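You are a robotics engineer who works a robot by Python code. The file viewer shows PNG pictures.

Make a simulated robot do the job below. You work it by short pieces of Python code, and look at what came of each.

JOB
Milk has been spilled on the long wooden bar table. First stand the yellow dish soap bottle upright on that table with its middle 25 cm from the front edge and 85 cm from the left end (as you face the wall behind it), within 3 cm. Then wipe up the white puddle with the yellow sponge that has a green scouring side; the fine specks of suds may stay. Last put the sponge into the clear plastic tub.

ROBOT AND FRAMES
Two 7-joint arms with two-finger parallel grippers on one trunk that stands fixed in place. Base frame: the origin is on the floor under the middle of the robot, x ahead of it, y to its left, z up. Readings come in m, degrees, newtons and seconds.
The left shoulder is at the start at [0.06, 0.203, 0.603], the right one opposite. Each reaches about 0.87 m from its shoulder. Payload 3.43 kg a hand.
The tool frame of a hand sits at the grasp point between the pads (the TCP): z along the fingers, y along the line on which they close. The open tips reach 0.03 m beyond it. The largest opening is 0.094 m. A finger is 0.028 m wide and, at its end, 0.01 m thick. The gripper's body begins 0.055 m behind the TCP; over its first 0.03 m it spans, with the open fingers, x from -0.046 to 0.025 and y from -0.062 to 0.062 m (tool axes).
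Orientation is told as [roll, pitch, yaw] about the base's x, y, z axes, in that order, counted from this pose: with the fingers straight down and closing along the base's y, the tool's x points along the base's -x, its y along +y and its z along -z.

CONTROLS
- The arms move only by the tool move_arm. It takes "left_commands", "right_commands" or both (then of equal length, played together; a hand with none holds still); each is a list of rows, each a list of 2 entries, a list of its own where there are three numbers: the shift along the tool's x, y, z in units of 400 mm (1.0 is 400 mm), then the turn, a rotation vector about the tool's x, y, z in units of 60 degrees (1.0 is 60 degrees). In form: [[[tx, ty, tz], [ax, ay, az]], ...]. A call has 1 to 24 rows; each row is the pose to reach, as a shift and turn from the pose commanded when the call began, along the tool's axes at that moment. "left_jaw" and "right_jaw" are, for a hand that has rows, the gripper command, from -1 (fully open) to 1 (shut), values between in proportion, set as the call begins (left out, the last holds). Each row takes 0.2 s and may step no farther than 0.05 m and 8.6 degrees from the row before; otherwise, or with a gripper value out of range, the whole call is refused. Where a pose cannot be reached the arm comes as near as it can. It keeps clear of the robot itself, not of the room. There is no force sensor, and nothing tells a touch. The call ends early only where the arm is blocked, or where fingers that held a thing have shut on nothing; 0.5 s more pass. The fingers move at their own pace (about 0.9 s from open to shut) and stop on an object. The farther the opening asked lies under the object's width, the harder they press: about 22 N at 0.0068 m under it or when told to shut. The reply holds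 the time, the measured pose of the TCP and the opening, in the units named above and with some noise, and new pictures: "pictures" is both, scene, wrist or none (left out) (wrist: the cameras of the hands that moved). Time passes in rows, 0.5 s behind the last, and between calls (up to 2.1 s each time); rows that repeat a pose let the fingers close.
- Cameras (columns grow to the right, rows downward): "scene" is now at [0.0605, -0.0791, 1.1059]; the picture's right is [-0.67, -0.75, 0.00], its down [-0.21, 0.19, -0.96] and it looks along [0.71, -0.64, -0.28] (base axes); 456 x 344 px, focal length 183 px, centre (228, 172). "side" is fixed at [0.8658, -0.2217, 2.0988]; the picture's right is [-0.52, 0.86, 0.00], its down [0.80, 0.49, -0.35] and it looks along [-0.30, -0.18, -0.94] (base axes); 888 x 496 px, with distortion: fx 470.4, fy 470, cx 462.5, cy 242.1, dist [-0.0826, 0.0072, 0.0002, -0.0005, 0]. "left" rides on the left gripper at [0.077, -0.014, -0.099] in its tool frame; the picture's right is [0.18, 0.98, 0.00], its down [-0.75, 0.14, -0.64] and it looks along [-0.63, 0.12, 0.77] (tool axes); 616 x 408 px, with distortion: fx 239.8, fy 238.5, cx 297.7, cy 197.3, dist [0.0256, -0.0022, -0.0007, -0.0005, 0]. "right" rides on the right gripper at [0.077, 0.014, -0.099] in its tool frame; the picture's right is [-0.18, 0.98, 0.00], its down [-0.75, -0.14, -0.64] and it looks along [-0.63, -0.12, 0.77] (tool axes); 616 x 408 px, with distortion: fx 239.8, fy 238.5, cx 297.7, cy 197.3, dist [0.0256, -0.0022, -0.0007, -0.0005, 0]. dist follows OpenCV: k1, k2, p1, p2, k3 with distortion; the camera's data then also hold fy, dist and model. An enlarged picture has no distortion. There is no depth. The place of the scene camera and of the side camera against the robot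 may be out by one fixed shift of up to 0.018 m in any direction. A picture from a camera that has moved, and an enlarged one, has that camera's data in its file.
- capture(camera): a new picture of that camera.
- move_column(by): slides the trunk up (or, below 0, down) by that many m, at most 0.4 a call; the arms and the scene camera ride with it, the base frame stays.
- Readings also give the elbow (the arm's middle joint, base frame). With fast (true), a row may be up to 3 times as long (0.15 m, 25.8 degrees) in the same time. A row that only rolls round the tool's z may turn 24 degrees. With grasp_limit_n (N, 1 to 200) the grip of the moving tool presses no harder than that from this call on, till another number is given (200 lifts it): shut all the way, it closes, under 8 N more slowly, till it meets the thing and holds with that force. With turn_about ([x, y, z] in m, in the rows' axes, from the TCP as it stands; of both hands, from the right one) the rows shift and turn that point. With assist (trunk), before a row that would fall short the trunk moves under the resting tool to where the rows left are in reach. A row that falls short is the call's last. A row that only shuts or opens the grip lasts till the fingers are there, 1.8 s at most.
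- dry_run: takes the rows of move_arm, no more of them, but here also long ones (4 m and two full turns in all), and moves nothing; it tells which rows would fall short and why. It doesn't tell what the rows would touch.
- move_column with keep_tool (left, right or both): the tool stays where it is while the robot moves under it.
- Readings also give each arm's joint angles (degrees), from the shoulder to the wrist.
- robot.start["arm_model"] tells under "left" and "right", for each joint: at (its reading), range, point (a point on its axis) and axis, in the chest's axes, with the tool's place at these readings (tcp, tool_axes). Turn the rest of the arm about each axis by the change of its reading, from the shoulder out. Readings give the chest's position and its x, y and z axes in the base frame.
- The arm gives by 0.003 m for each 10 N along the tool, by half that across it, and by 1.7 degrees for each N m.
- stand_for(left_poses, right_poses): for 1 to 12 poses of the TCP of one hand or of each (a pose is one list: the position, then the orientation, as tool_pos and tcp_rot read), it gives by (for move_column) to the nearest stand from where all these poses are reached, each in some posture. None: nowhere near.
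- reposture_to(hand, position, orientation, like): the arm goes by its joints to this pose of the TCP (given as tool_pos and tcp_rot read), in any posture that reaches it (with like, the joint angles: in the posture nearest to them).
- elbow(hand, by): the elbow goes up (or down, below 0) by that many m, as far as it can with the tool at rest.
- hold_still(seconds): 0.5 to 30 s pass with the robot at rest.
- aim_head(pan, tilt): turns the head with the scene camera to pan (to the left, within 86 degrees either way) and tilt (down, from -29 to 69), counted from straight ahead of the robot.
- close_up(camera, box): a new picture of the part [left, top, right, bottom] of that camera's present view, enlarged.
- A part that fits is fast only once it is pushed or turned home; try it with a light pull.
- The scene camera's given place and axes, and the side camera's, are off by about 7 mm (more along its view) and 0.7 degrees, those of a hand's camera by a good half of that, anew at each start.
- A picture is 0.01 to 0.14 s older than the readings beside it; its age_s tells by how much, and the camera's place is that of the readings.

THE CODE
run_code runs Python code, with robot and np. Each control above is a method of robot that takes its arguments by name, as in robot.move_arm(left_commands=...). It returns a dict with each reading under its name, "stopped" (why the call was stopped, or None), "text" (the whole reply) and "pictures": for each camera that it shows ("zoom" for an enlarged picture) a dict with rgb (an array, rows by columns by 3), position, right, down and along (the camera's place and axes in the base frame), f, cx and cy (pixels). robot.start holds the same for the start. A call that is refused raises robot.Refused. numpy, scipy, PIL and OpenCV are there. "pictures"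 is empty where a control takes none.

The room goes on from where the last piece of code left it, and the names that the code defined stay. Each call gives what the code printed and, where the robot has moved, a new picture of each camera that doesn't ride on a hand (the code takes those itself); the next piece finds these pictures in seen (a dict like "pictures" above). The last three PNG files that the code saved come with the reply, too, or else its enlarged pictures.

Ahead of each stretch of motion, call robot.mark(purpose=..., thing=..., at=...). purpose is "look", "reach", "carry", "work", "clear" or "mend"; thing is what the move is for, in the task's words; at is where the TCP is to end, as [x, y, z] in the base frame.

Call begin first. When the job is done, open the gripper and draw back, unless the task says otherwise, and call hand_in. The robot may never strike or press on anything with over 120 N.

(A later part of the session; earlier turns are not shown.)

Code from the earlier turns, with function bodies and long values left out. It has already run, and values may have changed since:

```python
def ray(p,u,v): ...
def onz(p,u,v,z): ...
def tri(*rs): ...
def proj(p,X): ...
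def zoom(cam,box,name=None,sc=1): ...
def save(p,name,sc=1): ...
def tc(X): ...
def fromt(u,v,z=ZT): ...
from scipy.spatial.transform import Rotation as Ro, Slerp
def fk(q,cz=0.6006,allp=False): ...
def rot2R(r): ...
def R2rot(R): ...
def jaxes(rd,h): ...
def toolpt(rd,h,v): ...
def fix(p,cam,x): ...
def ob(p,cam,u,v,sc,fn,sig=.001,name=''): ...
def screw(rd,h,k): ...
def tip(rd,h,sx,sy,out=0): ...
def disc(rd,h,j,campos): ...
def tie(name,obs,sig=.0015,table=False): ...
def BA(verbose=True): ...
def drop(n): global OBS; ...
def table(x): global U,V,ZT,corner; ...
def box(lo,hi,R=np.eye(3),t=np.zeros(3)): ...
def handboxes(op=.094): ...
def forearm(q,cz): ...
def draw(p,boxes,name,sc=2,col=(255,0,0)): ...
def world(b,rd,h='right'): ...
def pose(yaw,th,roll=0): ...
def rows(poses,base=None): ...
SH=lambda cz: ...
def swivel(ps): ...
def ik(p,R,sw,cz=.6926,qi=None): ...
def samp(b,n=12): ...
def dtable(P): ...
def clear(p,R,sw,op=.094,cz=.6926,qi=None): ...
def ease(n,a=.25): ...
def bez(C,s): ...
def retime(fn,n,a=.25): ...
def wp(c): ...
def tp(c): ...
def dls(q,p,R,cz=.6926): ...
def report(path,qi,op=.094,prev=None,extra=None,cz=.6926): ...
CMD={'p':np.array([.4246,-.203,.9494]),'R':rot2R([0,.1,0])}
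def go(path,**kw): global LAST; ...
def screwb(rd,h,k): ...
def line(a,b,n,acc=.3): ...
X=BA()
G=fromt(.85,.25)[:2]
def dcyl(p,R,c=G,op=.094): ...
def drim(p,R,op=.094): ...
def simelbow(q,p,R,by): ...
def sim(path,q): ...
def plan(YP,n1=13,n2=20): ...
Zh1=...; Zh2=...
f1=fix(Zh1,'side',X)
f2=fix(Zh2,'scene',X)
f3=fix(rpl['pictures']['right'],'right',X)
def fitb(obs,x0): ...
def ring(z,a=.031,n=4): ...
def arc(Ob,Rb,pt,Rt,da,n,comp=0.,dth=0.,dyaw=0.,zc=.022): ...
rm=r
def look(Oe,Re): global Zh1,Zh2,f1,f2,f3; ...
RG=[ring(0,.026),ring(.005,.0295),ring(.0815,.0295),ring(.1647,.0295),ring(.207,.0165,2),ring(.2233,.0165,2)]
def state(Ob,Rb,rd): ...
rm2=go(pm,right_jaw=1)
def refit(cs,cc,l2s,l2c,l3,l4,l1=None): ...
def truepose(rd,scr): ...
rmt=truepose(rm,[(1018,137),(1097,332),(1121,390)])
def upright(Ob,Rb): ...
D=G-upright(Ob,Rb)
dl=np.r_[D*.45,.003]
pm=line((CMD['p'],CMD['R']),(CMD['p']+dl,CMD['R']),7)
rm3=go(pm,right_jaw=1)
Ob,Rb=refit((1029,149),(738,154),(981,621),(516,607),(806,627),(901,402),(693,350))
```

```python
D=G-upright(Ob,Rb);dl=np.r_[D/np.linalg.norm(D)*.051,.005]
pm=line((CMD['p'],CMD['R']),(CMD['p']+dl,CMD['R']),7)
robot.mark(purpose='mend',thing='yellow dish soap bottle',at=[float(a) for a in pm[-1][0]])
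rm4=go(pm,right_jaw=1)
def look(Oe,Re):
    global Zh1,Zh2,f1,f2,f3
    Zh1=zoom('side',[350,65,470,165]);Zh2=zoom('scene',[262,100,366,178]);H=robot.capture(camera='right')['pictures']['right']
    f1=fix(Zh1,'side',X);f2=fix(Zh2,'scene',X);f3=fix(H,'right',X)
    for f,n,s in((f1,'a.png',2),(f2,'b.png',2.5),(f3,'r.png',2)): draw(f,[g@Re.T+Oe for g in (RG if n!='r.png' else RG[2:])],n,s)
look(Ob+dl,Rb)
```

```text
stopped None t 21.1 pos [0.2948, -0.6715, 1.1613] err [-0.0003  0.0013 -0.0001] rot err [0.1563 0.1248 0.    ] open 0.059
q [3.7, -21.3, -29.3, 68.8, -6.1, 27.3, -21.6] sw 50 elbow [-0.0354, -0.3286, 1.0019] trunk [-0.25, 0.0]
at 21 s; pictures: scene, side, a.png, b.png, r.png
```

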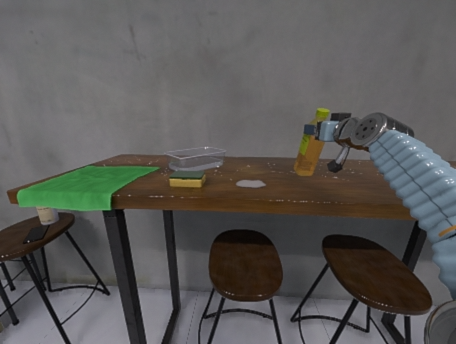

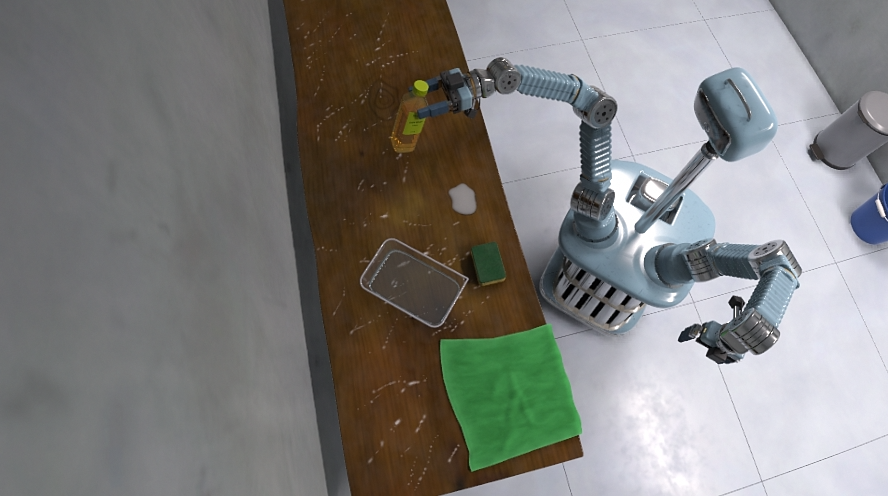

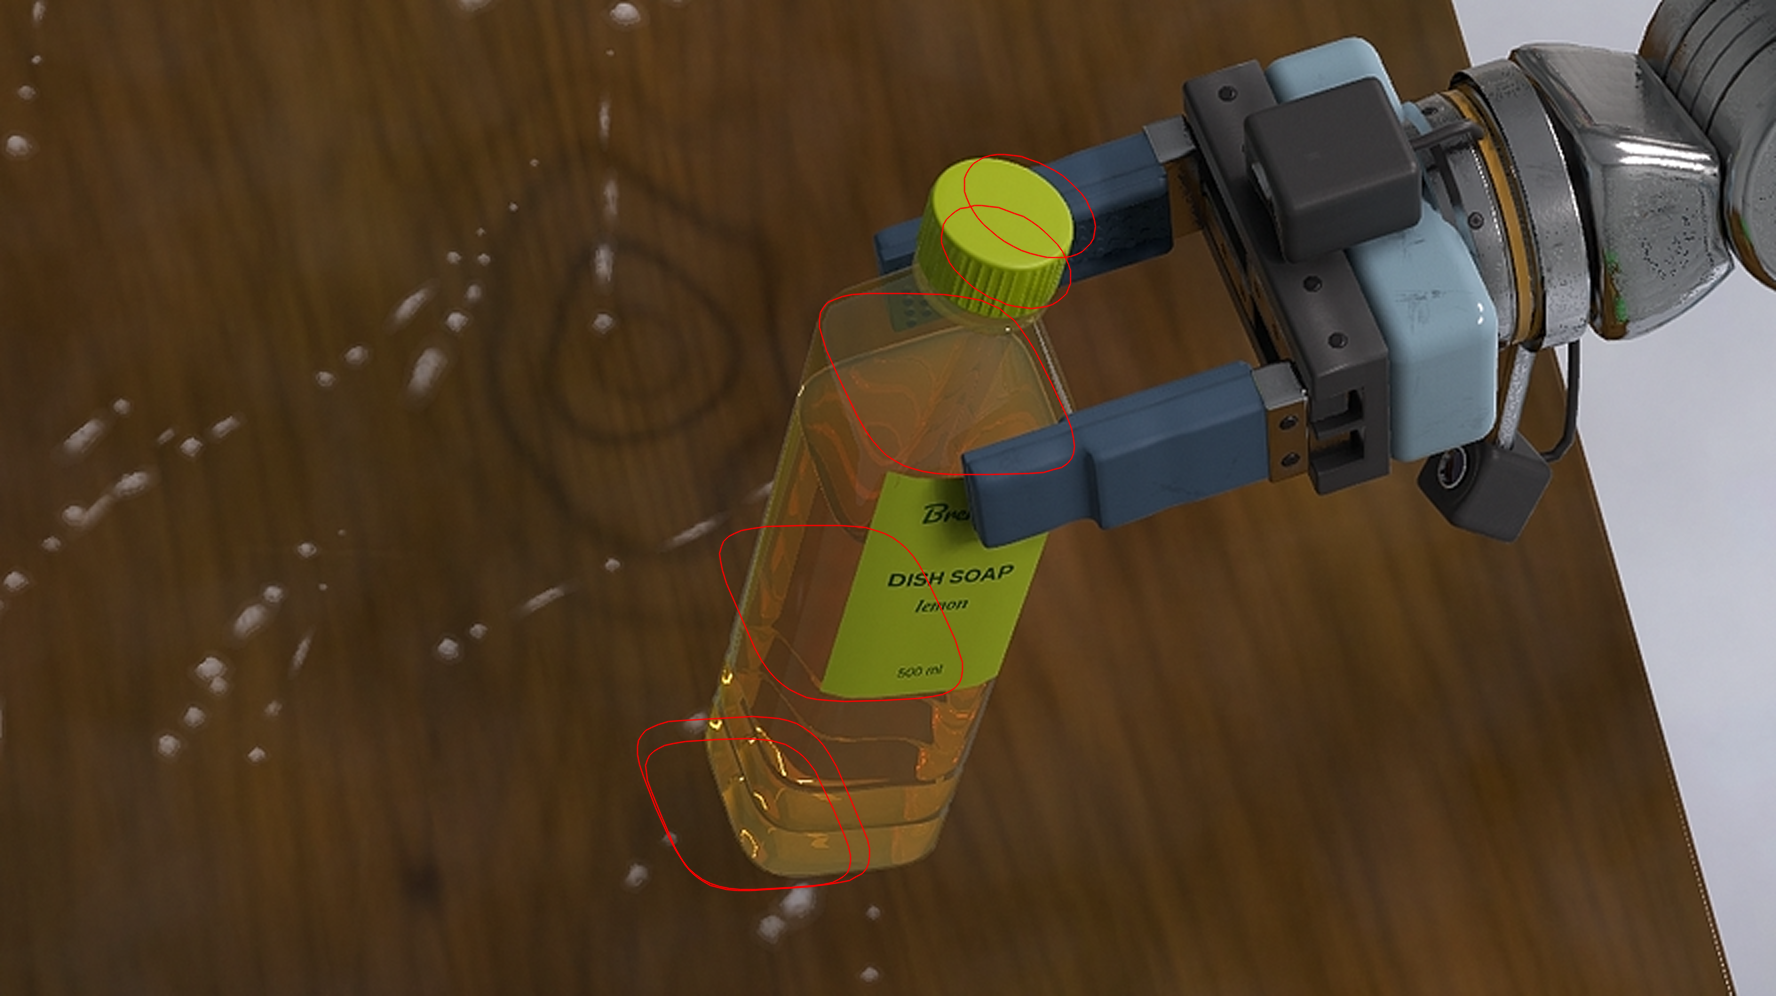

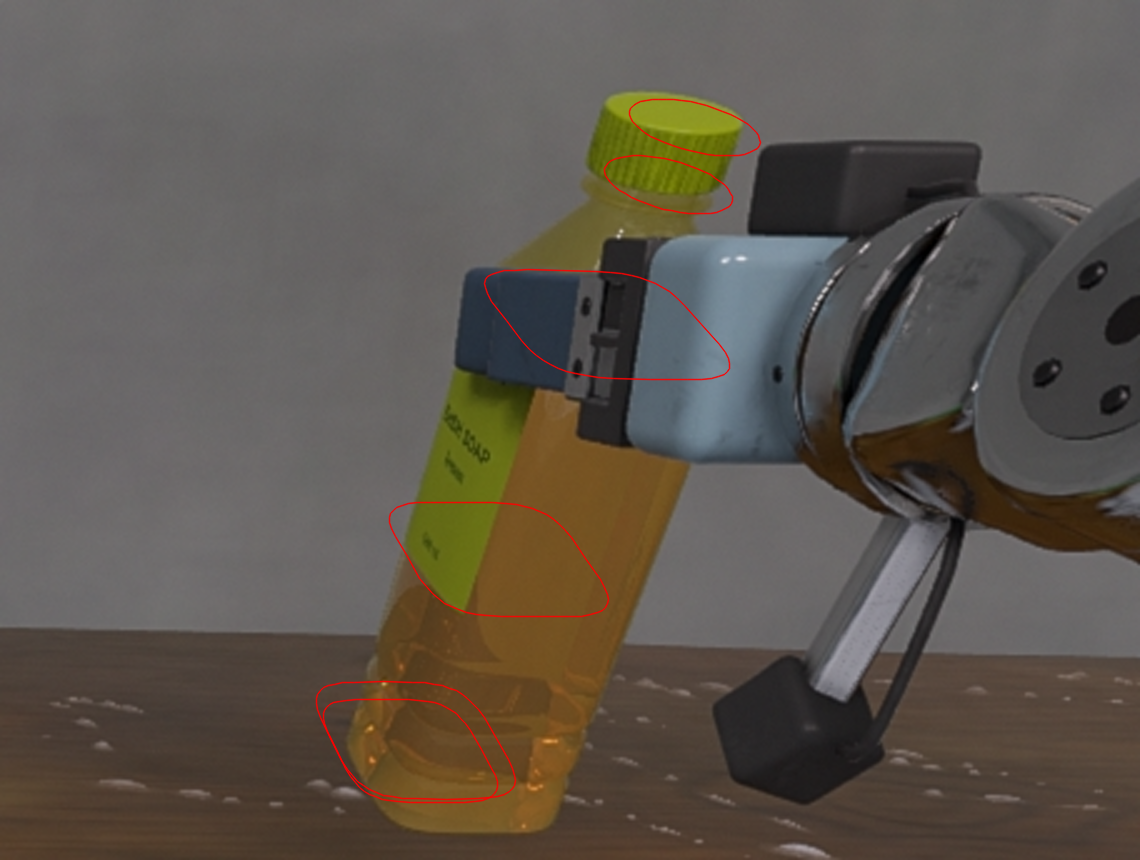

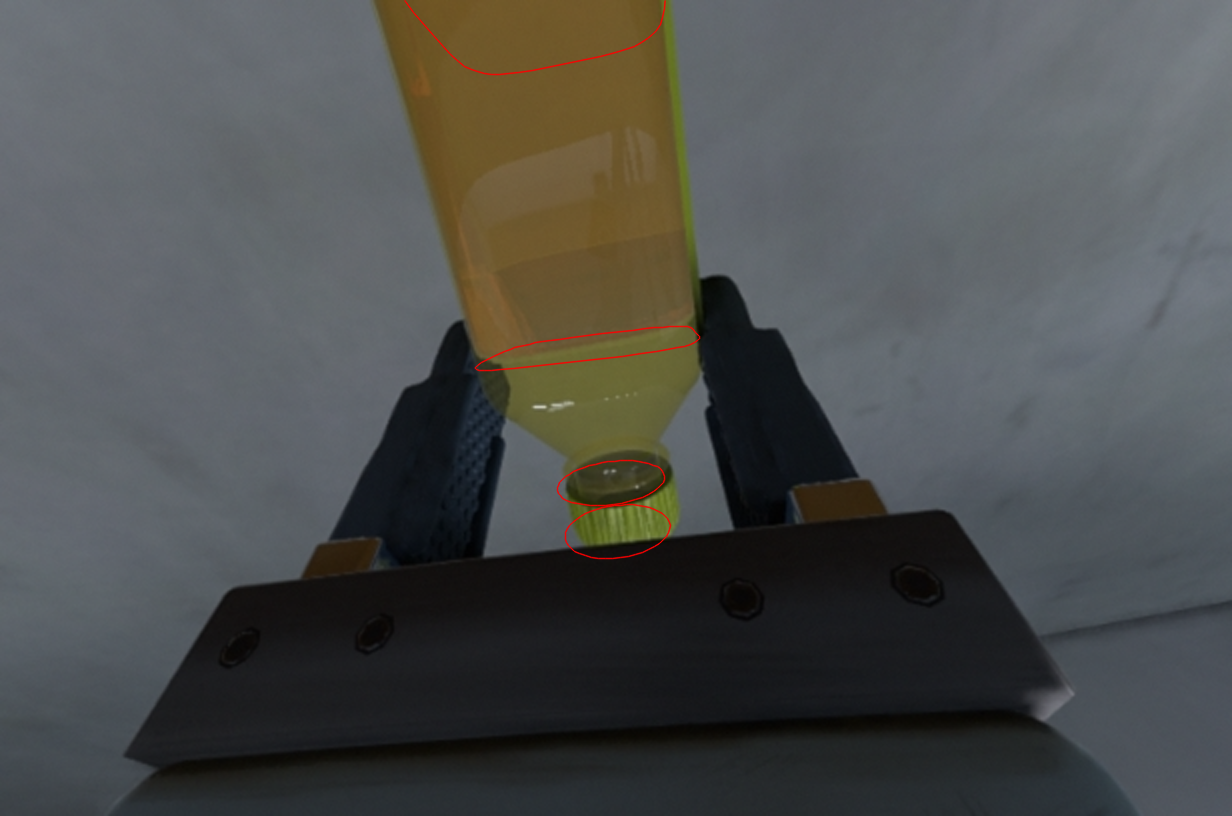

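```python
Ob=Ob+dl
Ob,Rb=refit((1002,214),(673,113),(995,679),(463,610),(821,689),(886,472),(693,341))
pt,Rt=state(Ob,Rb,truepose(rm4,[(1227,93),(1312,284),(1338,340)]))
print(G-upright(Ob,Rb),tc(upright(Ob,Rb)))
al=np.degrees(np.arccos(Rb[2,2]))
pm,(Oe,Re)=arc(Ob,Rb,pt,Rt,al,9,comp=0.,zc=.02)
report(pm,np.array(rm4['right_joint angles']),op=.06);print([round(p[2],4) for p,R in pm],CMD['p'],Oe)
```

```text
res [0.0004 0.0006 0.0014 0.0004 0.0021 0.0004 0.0028]
true tcp [ 0.2944 -0.6727  1.1621]
[ 0.3569 -0.7205  1.0059] [0.8556 0.2358] tilt 19.2 lean -36.9 yaxis [0.6322 0.7747 0.0141] yaw -39.2
pad normal in bottle [-0.0244  0.9997 -0.0056] tcp [-0.0231 -0.0003  0.1734] tip [0.0052 0.0004 0.1634] low corner [0.0011 0.0002 0.1517]
lowest [np.float64(0.9972664813269462), np.float64(1.000828109742565)]
[ 0.0128 -0.0053] [0.8553 0.2373]
[ 0.297 -0.674  1.162] [  3. -21. -30.  69.  -6.  27. -22.] e0.000 sw49 cam 0.055 fa 0.132 d 0.586 step 0.002 0.0 
[ 0.301 -0.677  1.163] [  2. -20. -31.  68.  -5.  27. -22.] e0.000 sw49 cam 0.056 fa 0.130 d 0.589 step 0.005 0.0 
[ 0.307 -0.682  1.164] [  0. -19. -33.  66.  -4.  27. -23.] e0.000 sw47 cam 0.057 fa 0.127 d 0.594 step 0.008 0.0 
[ 0.314 -0.687  1.164] [ -2. -17. -35.  64.  -3.  27. -24.] e0.000 sw46 cam 0.058 fa 0.124 d 0.598 step 0.009 0.0 
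[ 0.321 -0.692  1.165] [ -4. -16. -38.  62.  -2.  28. -25.] e0.000 sw45 cam 0.058 fa 0.120 d 0.603 step 0.009 0.0 
[ 0.328 -0.697  1.165] [ -6. -14. -41.  61.   0.  28. -26.] e0.000 sw43 cam 0.058 fa 0.116 d 0.607 step 0.009 0.0 
[ 0.334 -0.702  1.164] [ -8. -13. -45.  59.   2.  28. -27.] e0.000 sw41 cam 0.057 fa 0.112 d 0.610 step 0.008 0.0 
[ 0.338 -0.705  1.163] [-10. -12. -47.  58.   4.  28. -28.] e0.000 sw40 cam 0.057 fa 0.109 d 0.613 step 0.005 0.0 
[ 0.34  -0.706  1.163] [-11. -11. -48.  58.   5.  28. -28.] e0.000 sw40 cam 0.057 fa 0.108 d 0.613 step 0.002 0.0 
[np.float64(1.1618), np.float64(1.1627), np.float64(1.1638), np.float64(1.1645), np.float64(1.1647), np.float64(1.1646), np.float64(1.164), np.float64(1.1635), np.float64(1.1632)] [ 0.2951 -0.6728  1.1614] [ 0.3581 -0.7214  0.997 ]
at 21 s; pictures: none, as the robot has not moved
```

```python
pm,(Oe,Re)=arc(Ob,Rb,pt,Rt,al+1,9,comp=0.,zc=.02)
robot.mark(purpose='mend',thing='yellow dish soap bottle',at=[float(a) for a in pm[-1][0]])
rm5=go(pm,right_jaw=1)
Oe=np.r_[upright(Ob,Rb),1.0];Re=Ro.from_euler('z',-38.5,degrees=True).as_matrix()
look(Oe,Re)
```

```text
stopped None t 23.3 pos [0.3412, -0.7083, 1.1644] err [-0.001  -0.0001  0.0016] rot err [0.259  0.3048 0.1   ] open 0.059
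q [-11.0, -10.8, -48.7, 56.5, 5.1, 29.1, -28.2] sw 39 elbow [0.0264, -0.3518, 1.0049] trunk [-0.25, 0.0]
at 23 s; pictures: scene, side, a.png, b.png, r.png
```

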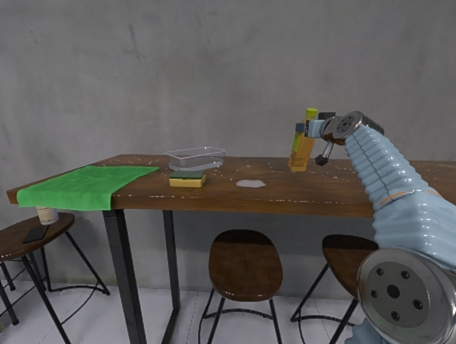

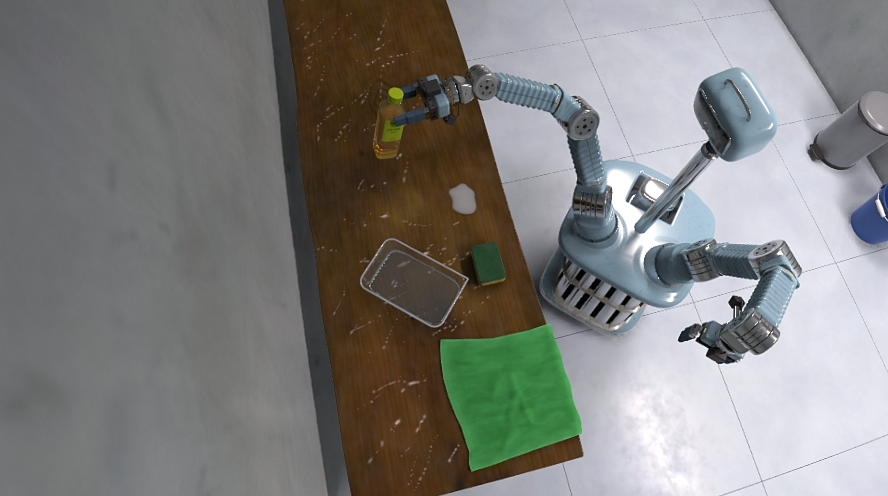

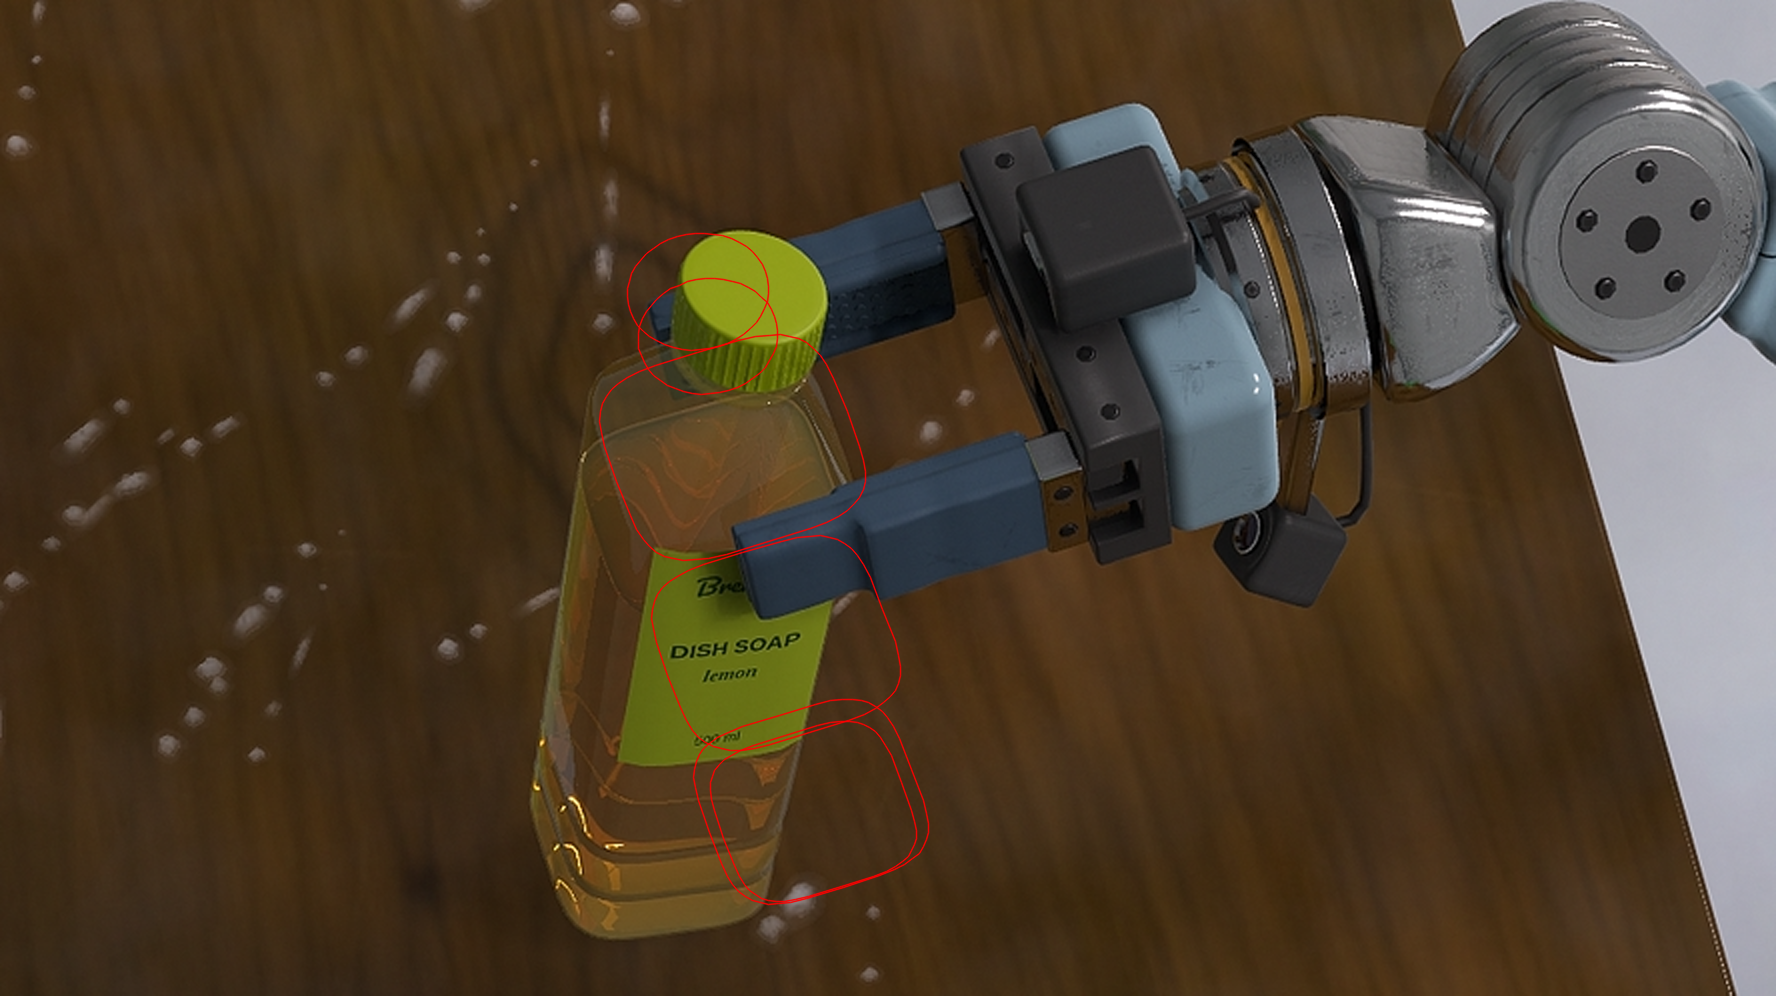

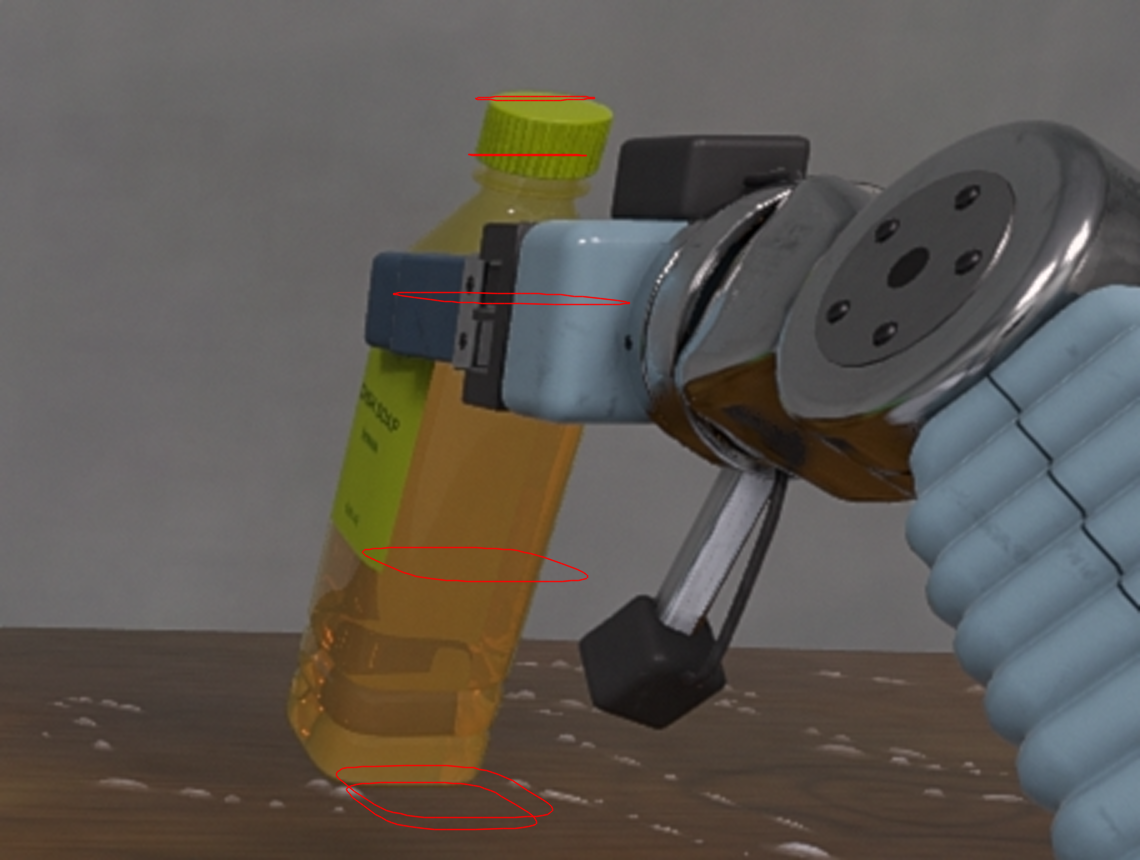

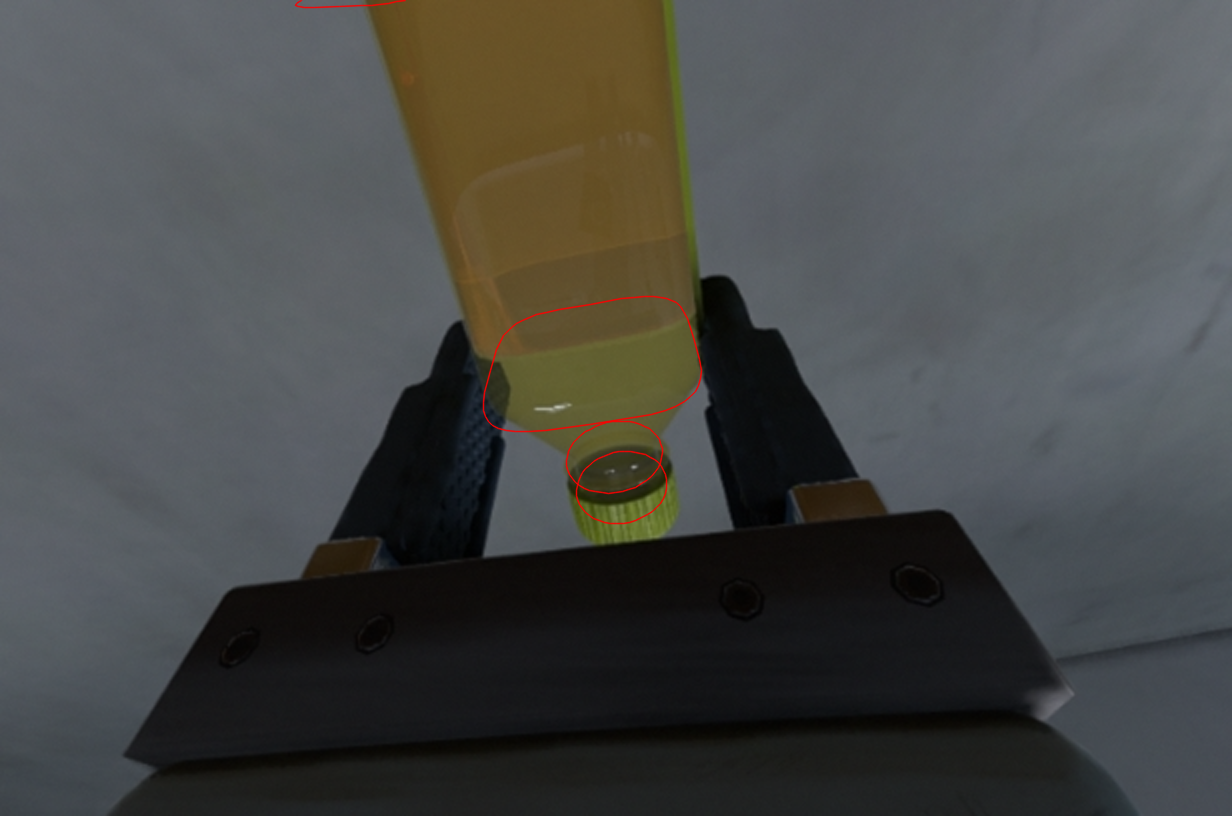

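```python
Ob,Rb=refit((753,285),(550,108),(795,750),(381,572),(619,761),(654,547),(693,337))
rm5t=truepose(rm5,[(1005,160),(1087,353),(1110,411)])
pt,Rt=state(Ob,Rb,rm5t)
print('edge seen on table plane',onz(f2,400/2.5,786/2.5,1.0),'model edge',Ob-.024*Rb[:,0])
look(Ob,Rb)
Zb2=zoom('scene',[270,140,330,185],'r.png',2.5)
```

```text
res [0.0009 0.0014 0.002  0.0014 0.0019 0.0011 0.0038]
true tcp [ 0.3414 -0.7074  1.1639]
[ 0.3977 -0.7506  1.0043] [0.8477 0.2859] tilt 16.1 lean -37.0 yaxis [0.6506 0.7592 0.018 ] yaw -40.6
pad normal in bottle [-0.0501  0.9987 -0.0039] tcp [-0.0238 -0.001   0.173 ] tip [0.0049 0.0004 0.1645] low corner [0.0014 0.0002 0.1525]
lowest [np.float64(0.9969422840086161), np.float64(1.0007550651158075)]
edge seen on table plane [ 0.3773 -0.7314  1.    ] model edge [ 0.3803 -0.7355  0.9976]
at 23 s; pictures: a.png, b.png, r.png
```

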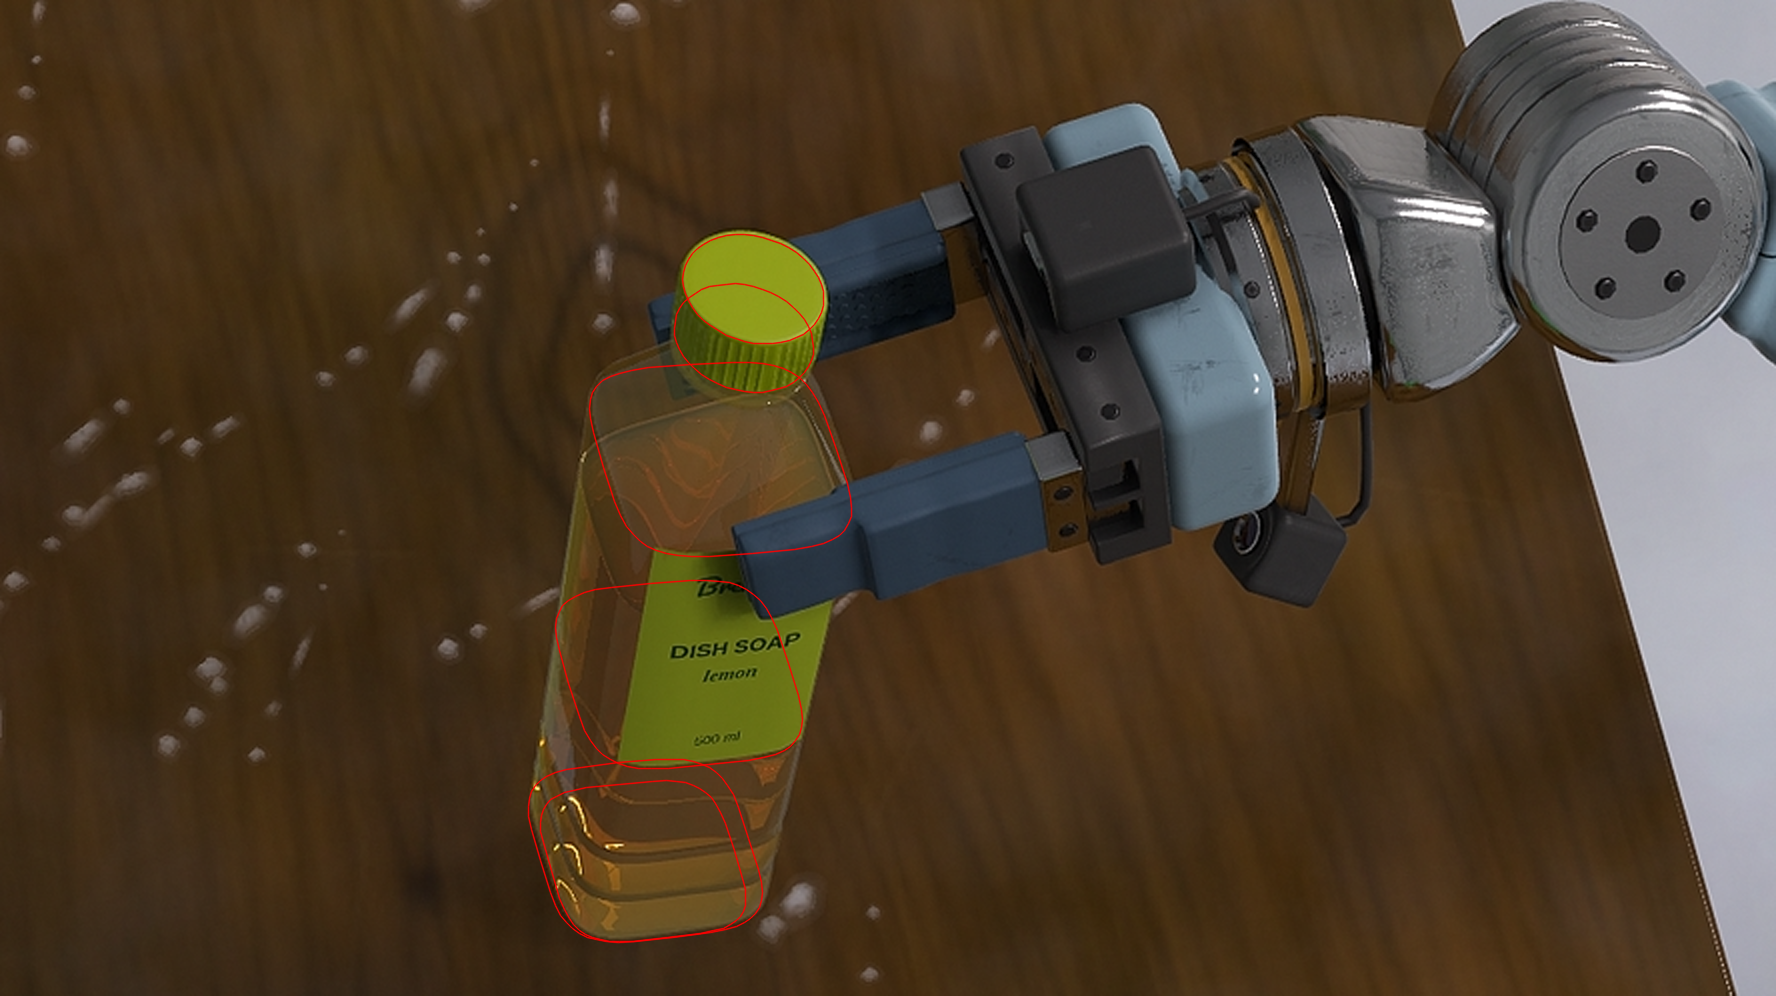

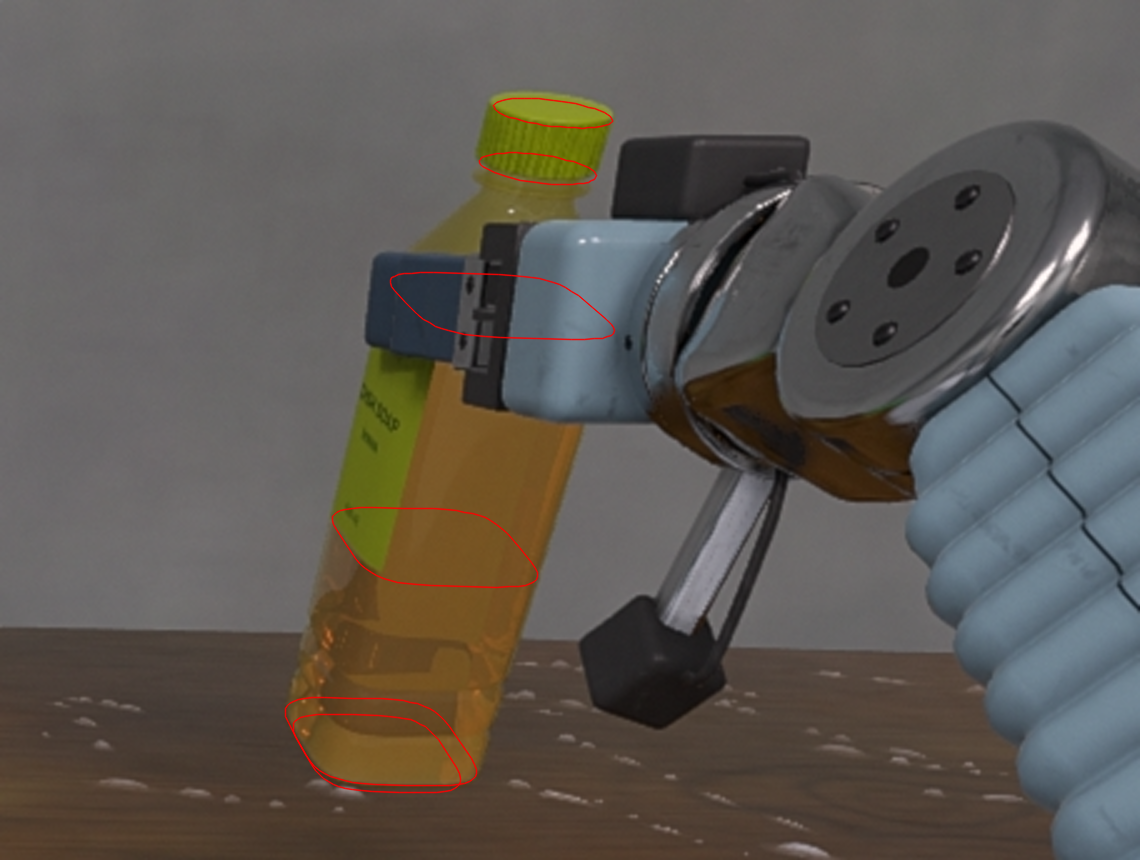

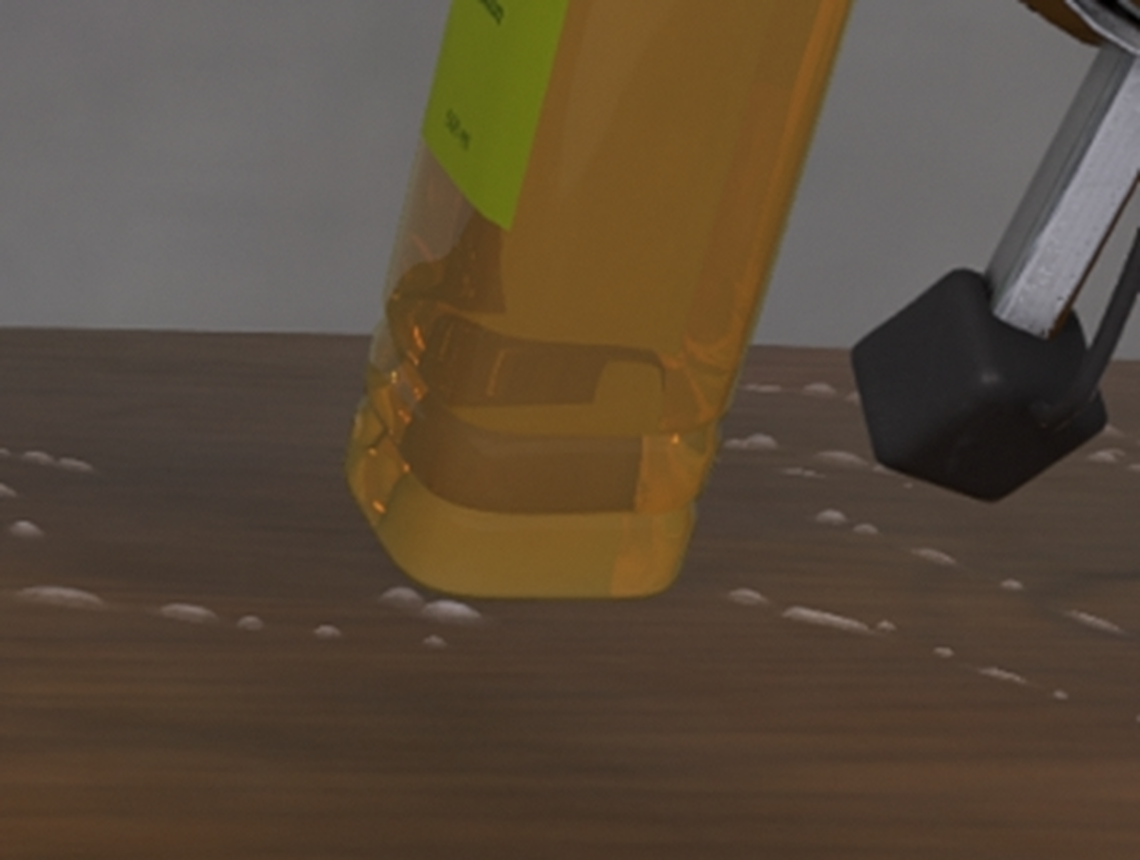

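```python
qn=np.array(rm5['right_joint angles'])
def level(dth,yaw,n=12,short=.002):
    E=Ob-.023*Rb[:,0];El=Rt.T@(E-pt);E0=CMD['p']+CMD['R']@El
    h=pose(yaw,90)[:,2];E1=np.r_[G,E[2]-.001]-(.023+short)*h+(E0-E);out=[]
    for s in ease(n,.3):
        R=pose(-38+(yaw+38)*s,90-dth*s);e=E0+(E1-E0)*s+[0,0,.004*np.sin(np.pi*s)]
        out.append((e-R@El,R))
    return out
for dth,yaw in[(12,-44),(13,-48),(14,-48),(14,-52),(15,-52),(16,-55)]:
    pm=level(dth,yaw);q,t=sim(pm,qn);print(dth,yaw,t,np.linalg.norm(pm[-1][0]-.205*pm[-1][1][:,2]-SH(.6926)),robot.dry_run(right_commands=rows(pm))['text'])
report(level(13.5,-50),qn,op=.06)
```

```text
12 -44 [ -4.  -0. -53.  40.   5.  48. -18.] sw22 fa0.107 e0.000 0.6449541271287849 every row is in reach
13 -48 [ -1.   1. -47.  39.  -4.  48. -10.] sw22 fa0.107 e0.000 0.6463200460750936 every row is in reach
14 -48 [  1.   4. -52.  35.   5.  51. -13.] sw15 fa0.107 e0.000 0.6514291196151227 every row is in reach
14 -52 [  2.   3. -43.  37. -10.  50.  -4.] sw21 fa0.107 e0.000 0.6488697414264458 every row is in reach
15 -52 [  4.   6. -48.  32.  -2.  53.  -7.] sw14 fa0.107 e0.000 0.6540241276285796 every row is in reach
16 -55 [  9.   9. -46.  28.  -2.  56.  -4.] sw9 fa0.108 e0.000 0.6579877398433335 every row is in reach
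[ 0.342 -0.708  1.163] [-11. -11. -49.  57.   5.  29. -28.] e0.000 sw38 cam 0.057 fa 0.107 d 0.615 step 0.001 0.4 
[ 0.343 -0.707  1.164] [-10. -10. -48.  56.   4.  30. -27.] e0.000 sw37 cam 0.060 fa 0.110 d 0.617 step 0.001 1.0 
[ 0.344 -0.706  1.166] [ -8.  -9. -47.  54.   3.  31. -24.] e0.000 sw36 cam 0.064 fa 0.115 d 0.620 step 0.002 1.5 
[ 0.345 -0.705  1.168] [ -5.  -7. -46.  52.   0.  33. -21.] e0.000 sw34 cam 0.069 fa 0.121 d 0.624 step 0.003 2.0 
[ 0.346 -0.704  1.17 ] [ -4.  -6. -44.  50.  -2.  36. -18.] e0.000 sw32 cam 0.074 fa 0.126 d 0.628 step 0.002 2.1 
[ 0.347 -0.704  1.171] [ -3.  -5. -44.  48.  -4.  38. -15.] e0.000 sw31 cam 0.079 fa 0.129 d 0.632 step 0.001 2.1 
[ 0.347 -0.703  1.171] [ -2.  -3. -43.  46.  -6.  40. -12.] e0.000 sw29 cam 0.082 fa 0.133 d 0.636 step 0.001 2.1 
[ 0.348 -0.703  1.171] [ -1.  -2. -44.  44.  -7.  43. -10.] e0.000 sw27 cam 0.086 fa 0.135 d 0.639 step 0.001 2.1 
[ 0.348 -0.702  1.17 ] [ -1.  -1. -44.  42.  -8.  45.  -9.] e0.000 sw25 cam 0.088 fa 0.136 d 0.643 step 0.001 2.0 
[ 0.349 -0.702  1.17 ] [  0.   1. -45.  40.  -8.  47.  -8.] e0.000 sw24 cam 0.090 fa 0.136 d 0.645 step 0.001 1.5 
[ 0.349 -0.702  1.169] [  0.   1. -45.  39.  -7.  48.  -7.] e0.000 sw22 cam 0.091 fa 0.136 d 0.647 step 0.001 1.0 
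[ 0.349 -0.702  1.169] [  1.   2. -45.  38.  -7.  49.  -7.] e0.000 sw22 cam 0.092 fa 0.136 d 0.647 step 0.000 0.4
at 23 s; pictures: scene, side
```

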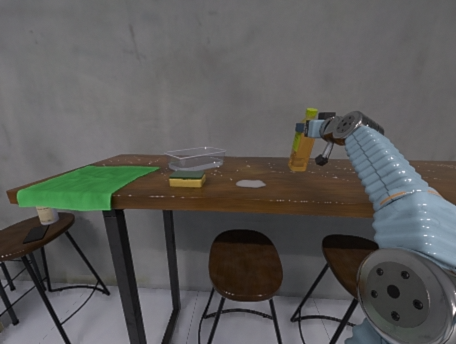

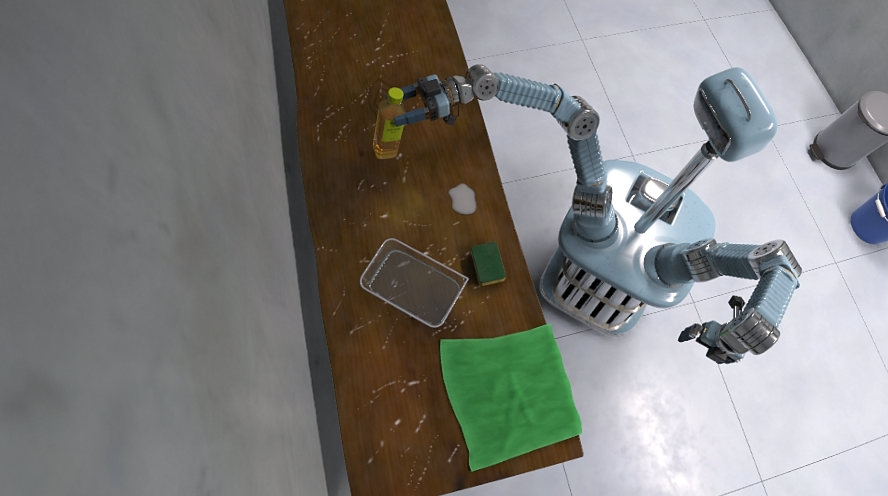

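```python
pm=level(15,-51,10)
robot.mark(purpose='mend',thing='yellow dish soap bottle',at=[float(a) for a in pm[-1][0]])
rm6=go(pm,right_jaw=1)
Oe=np.r_[G,1.0];Re=Ro.from_euler('z',-52,degrees=True).as_matrix()
look(Oe,Re)
```

```text
stopped None t 25.7 pos [0.3498, -0.7056, 1.1709] err [-0.0022 -0.      0.0018] rot err [-0.22   -0.0469  0.1134] open 0.059
q [4.7, 5.2, -48.1, 32.3, 0.4, 53.0, -8.9] sw 14 elbow [0.1132, -0.3465, 1.0035] trunk [-0.25, 0.0]
at 26 s; pictures: scene, side, a.png, b.png, r.png
```

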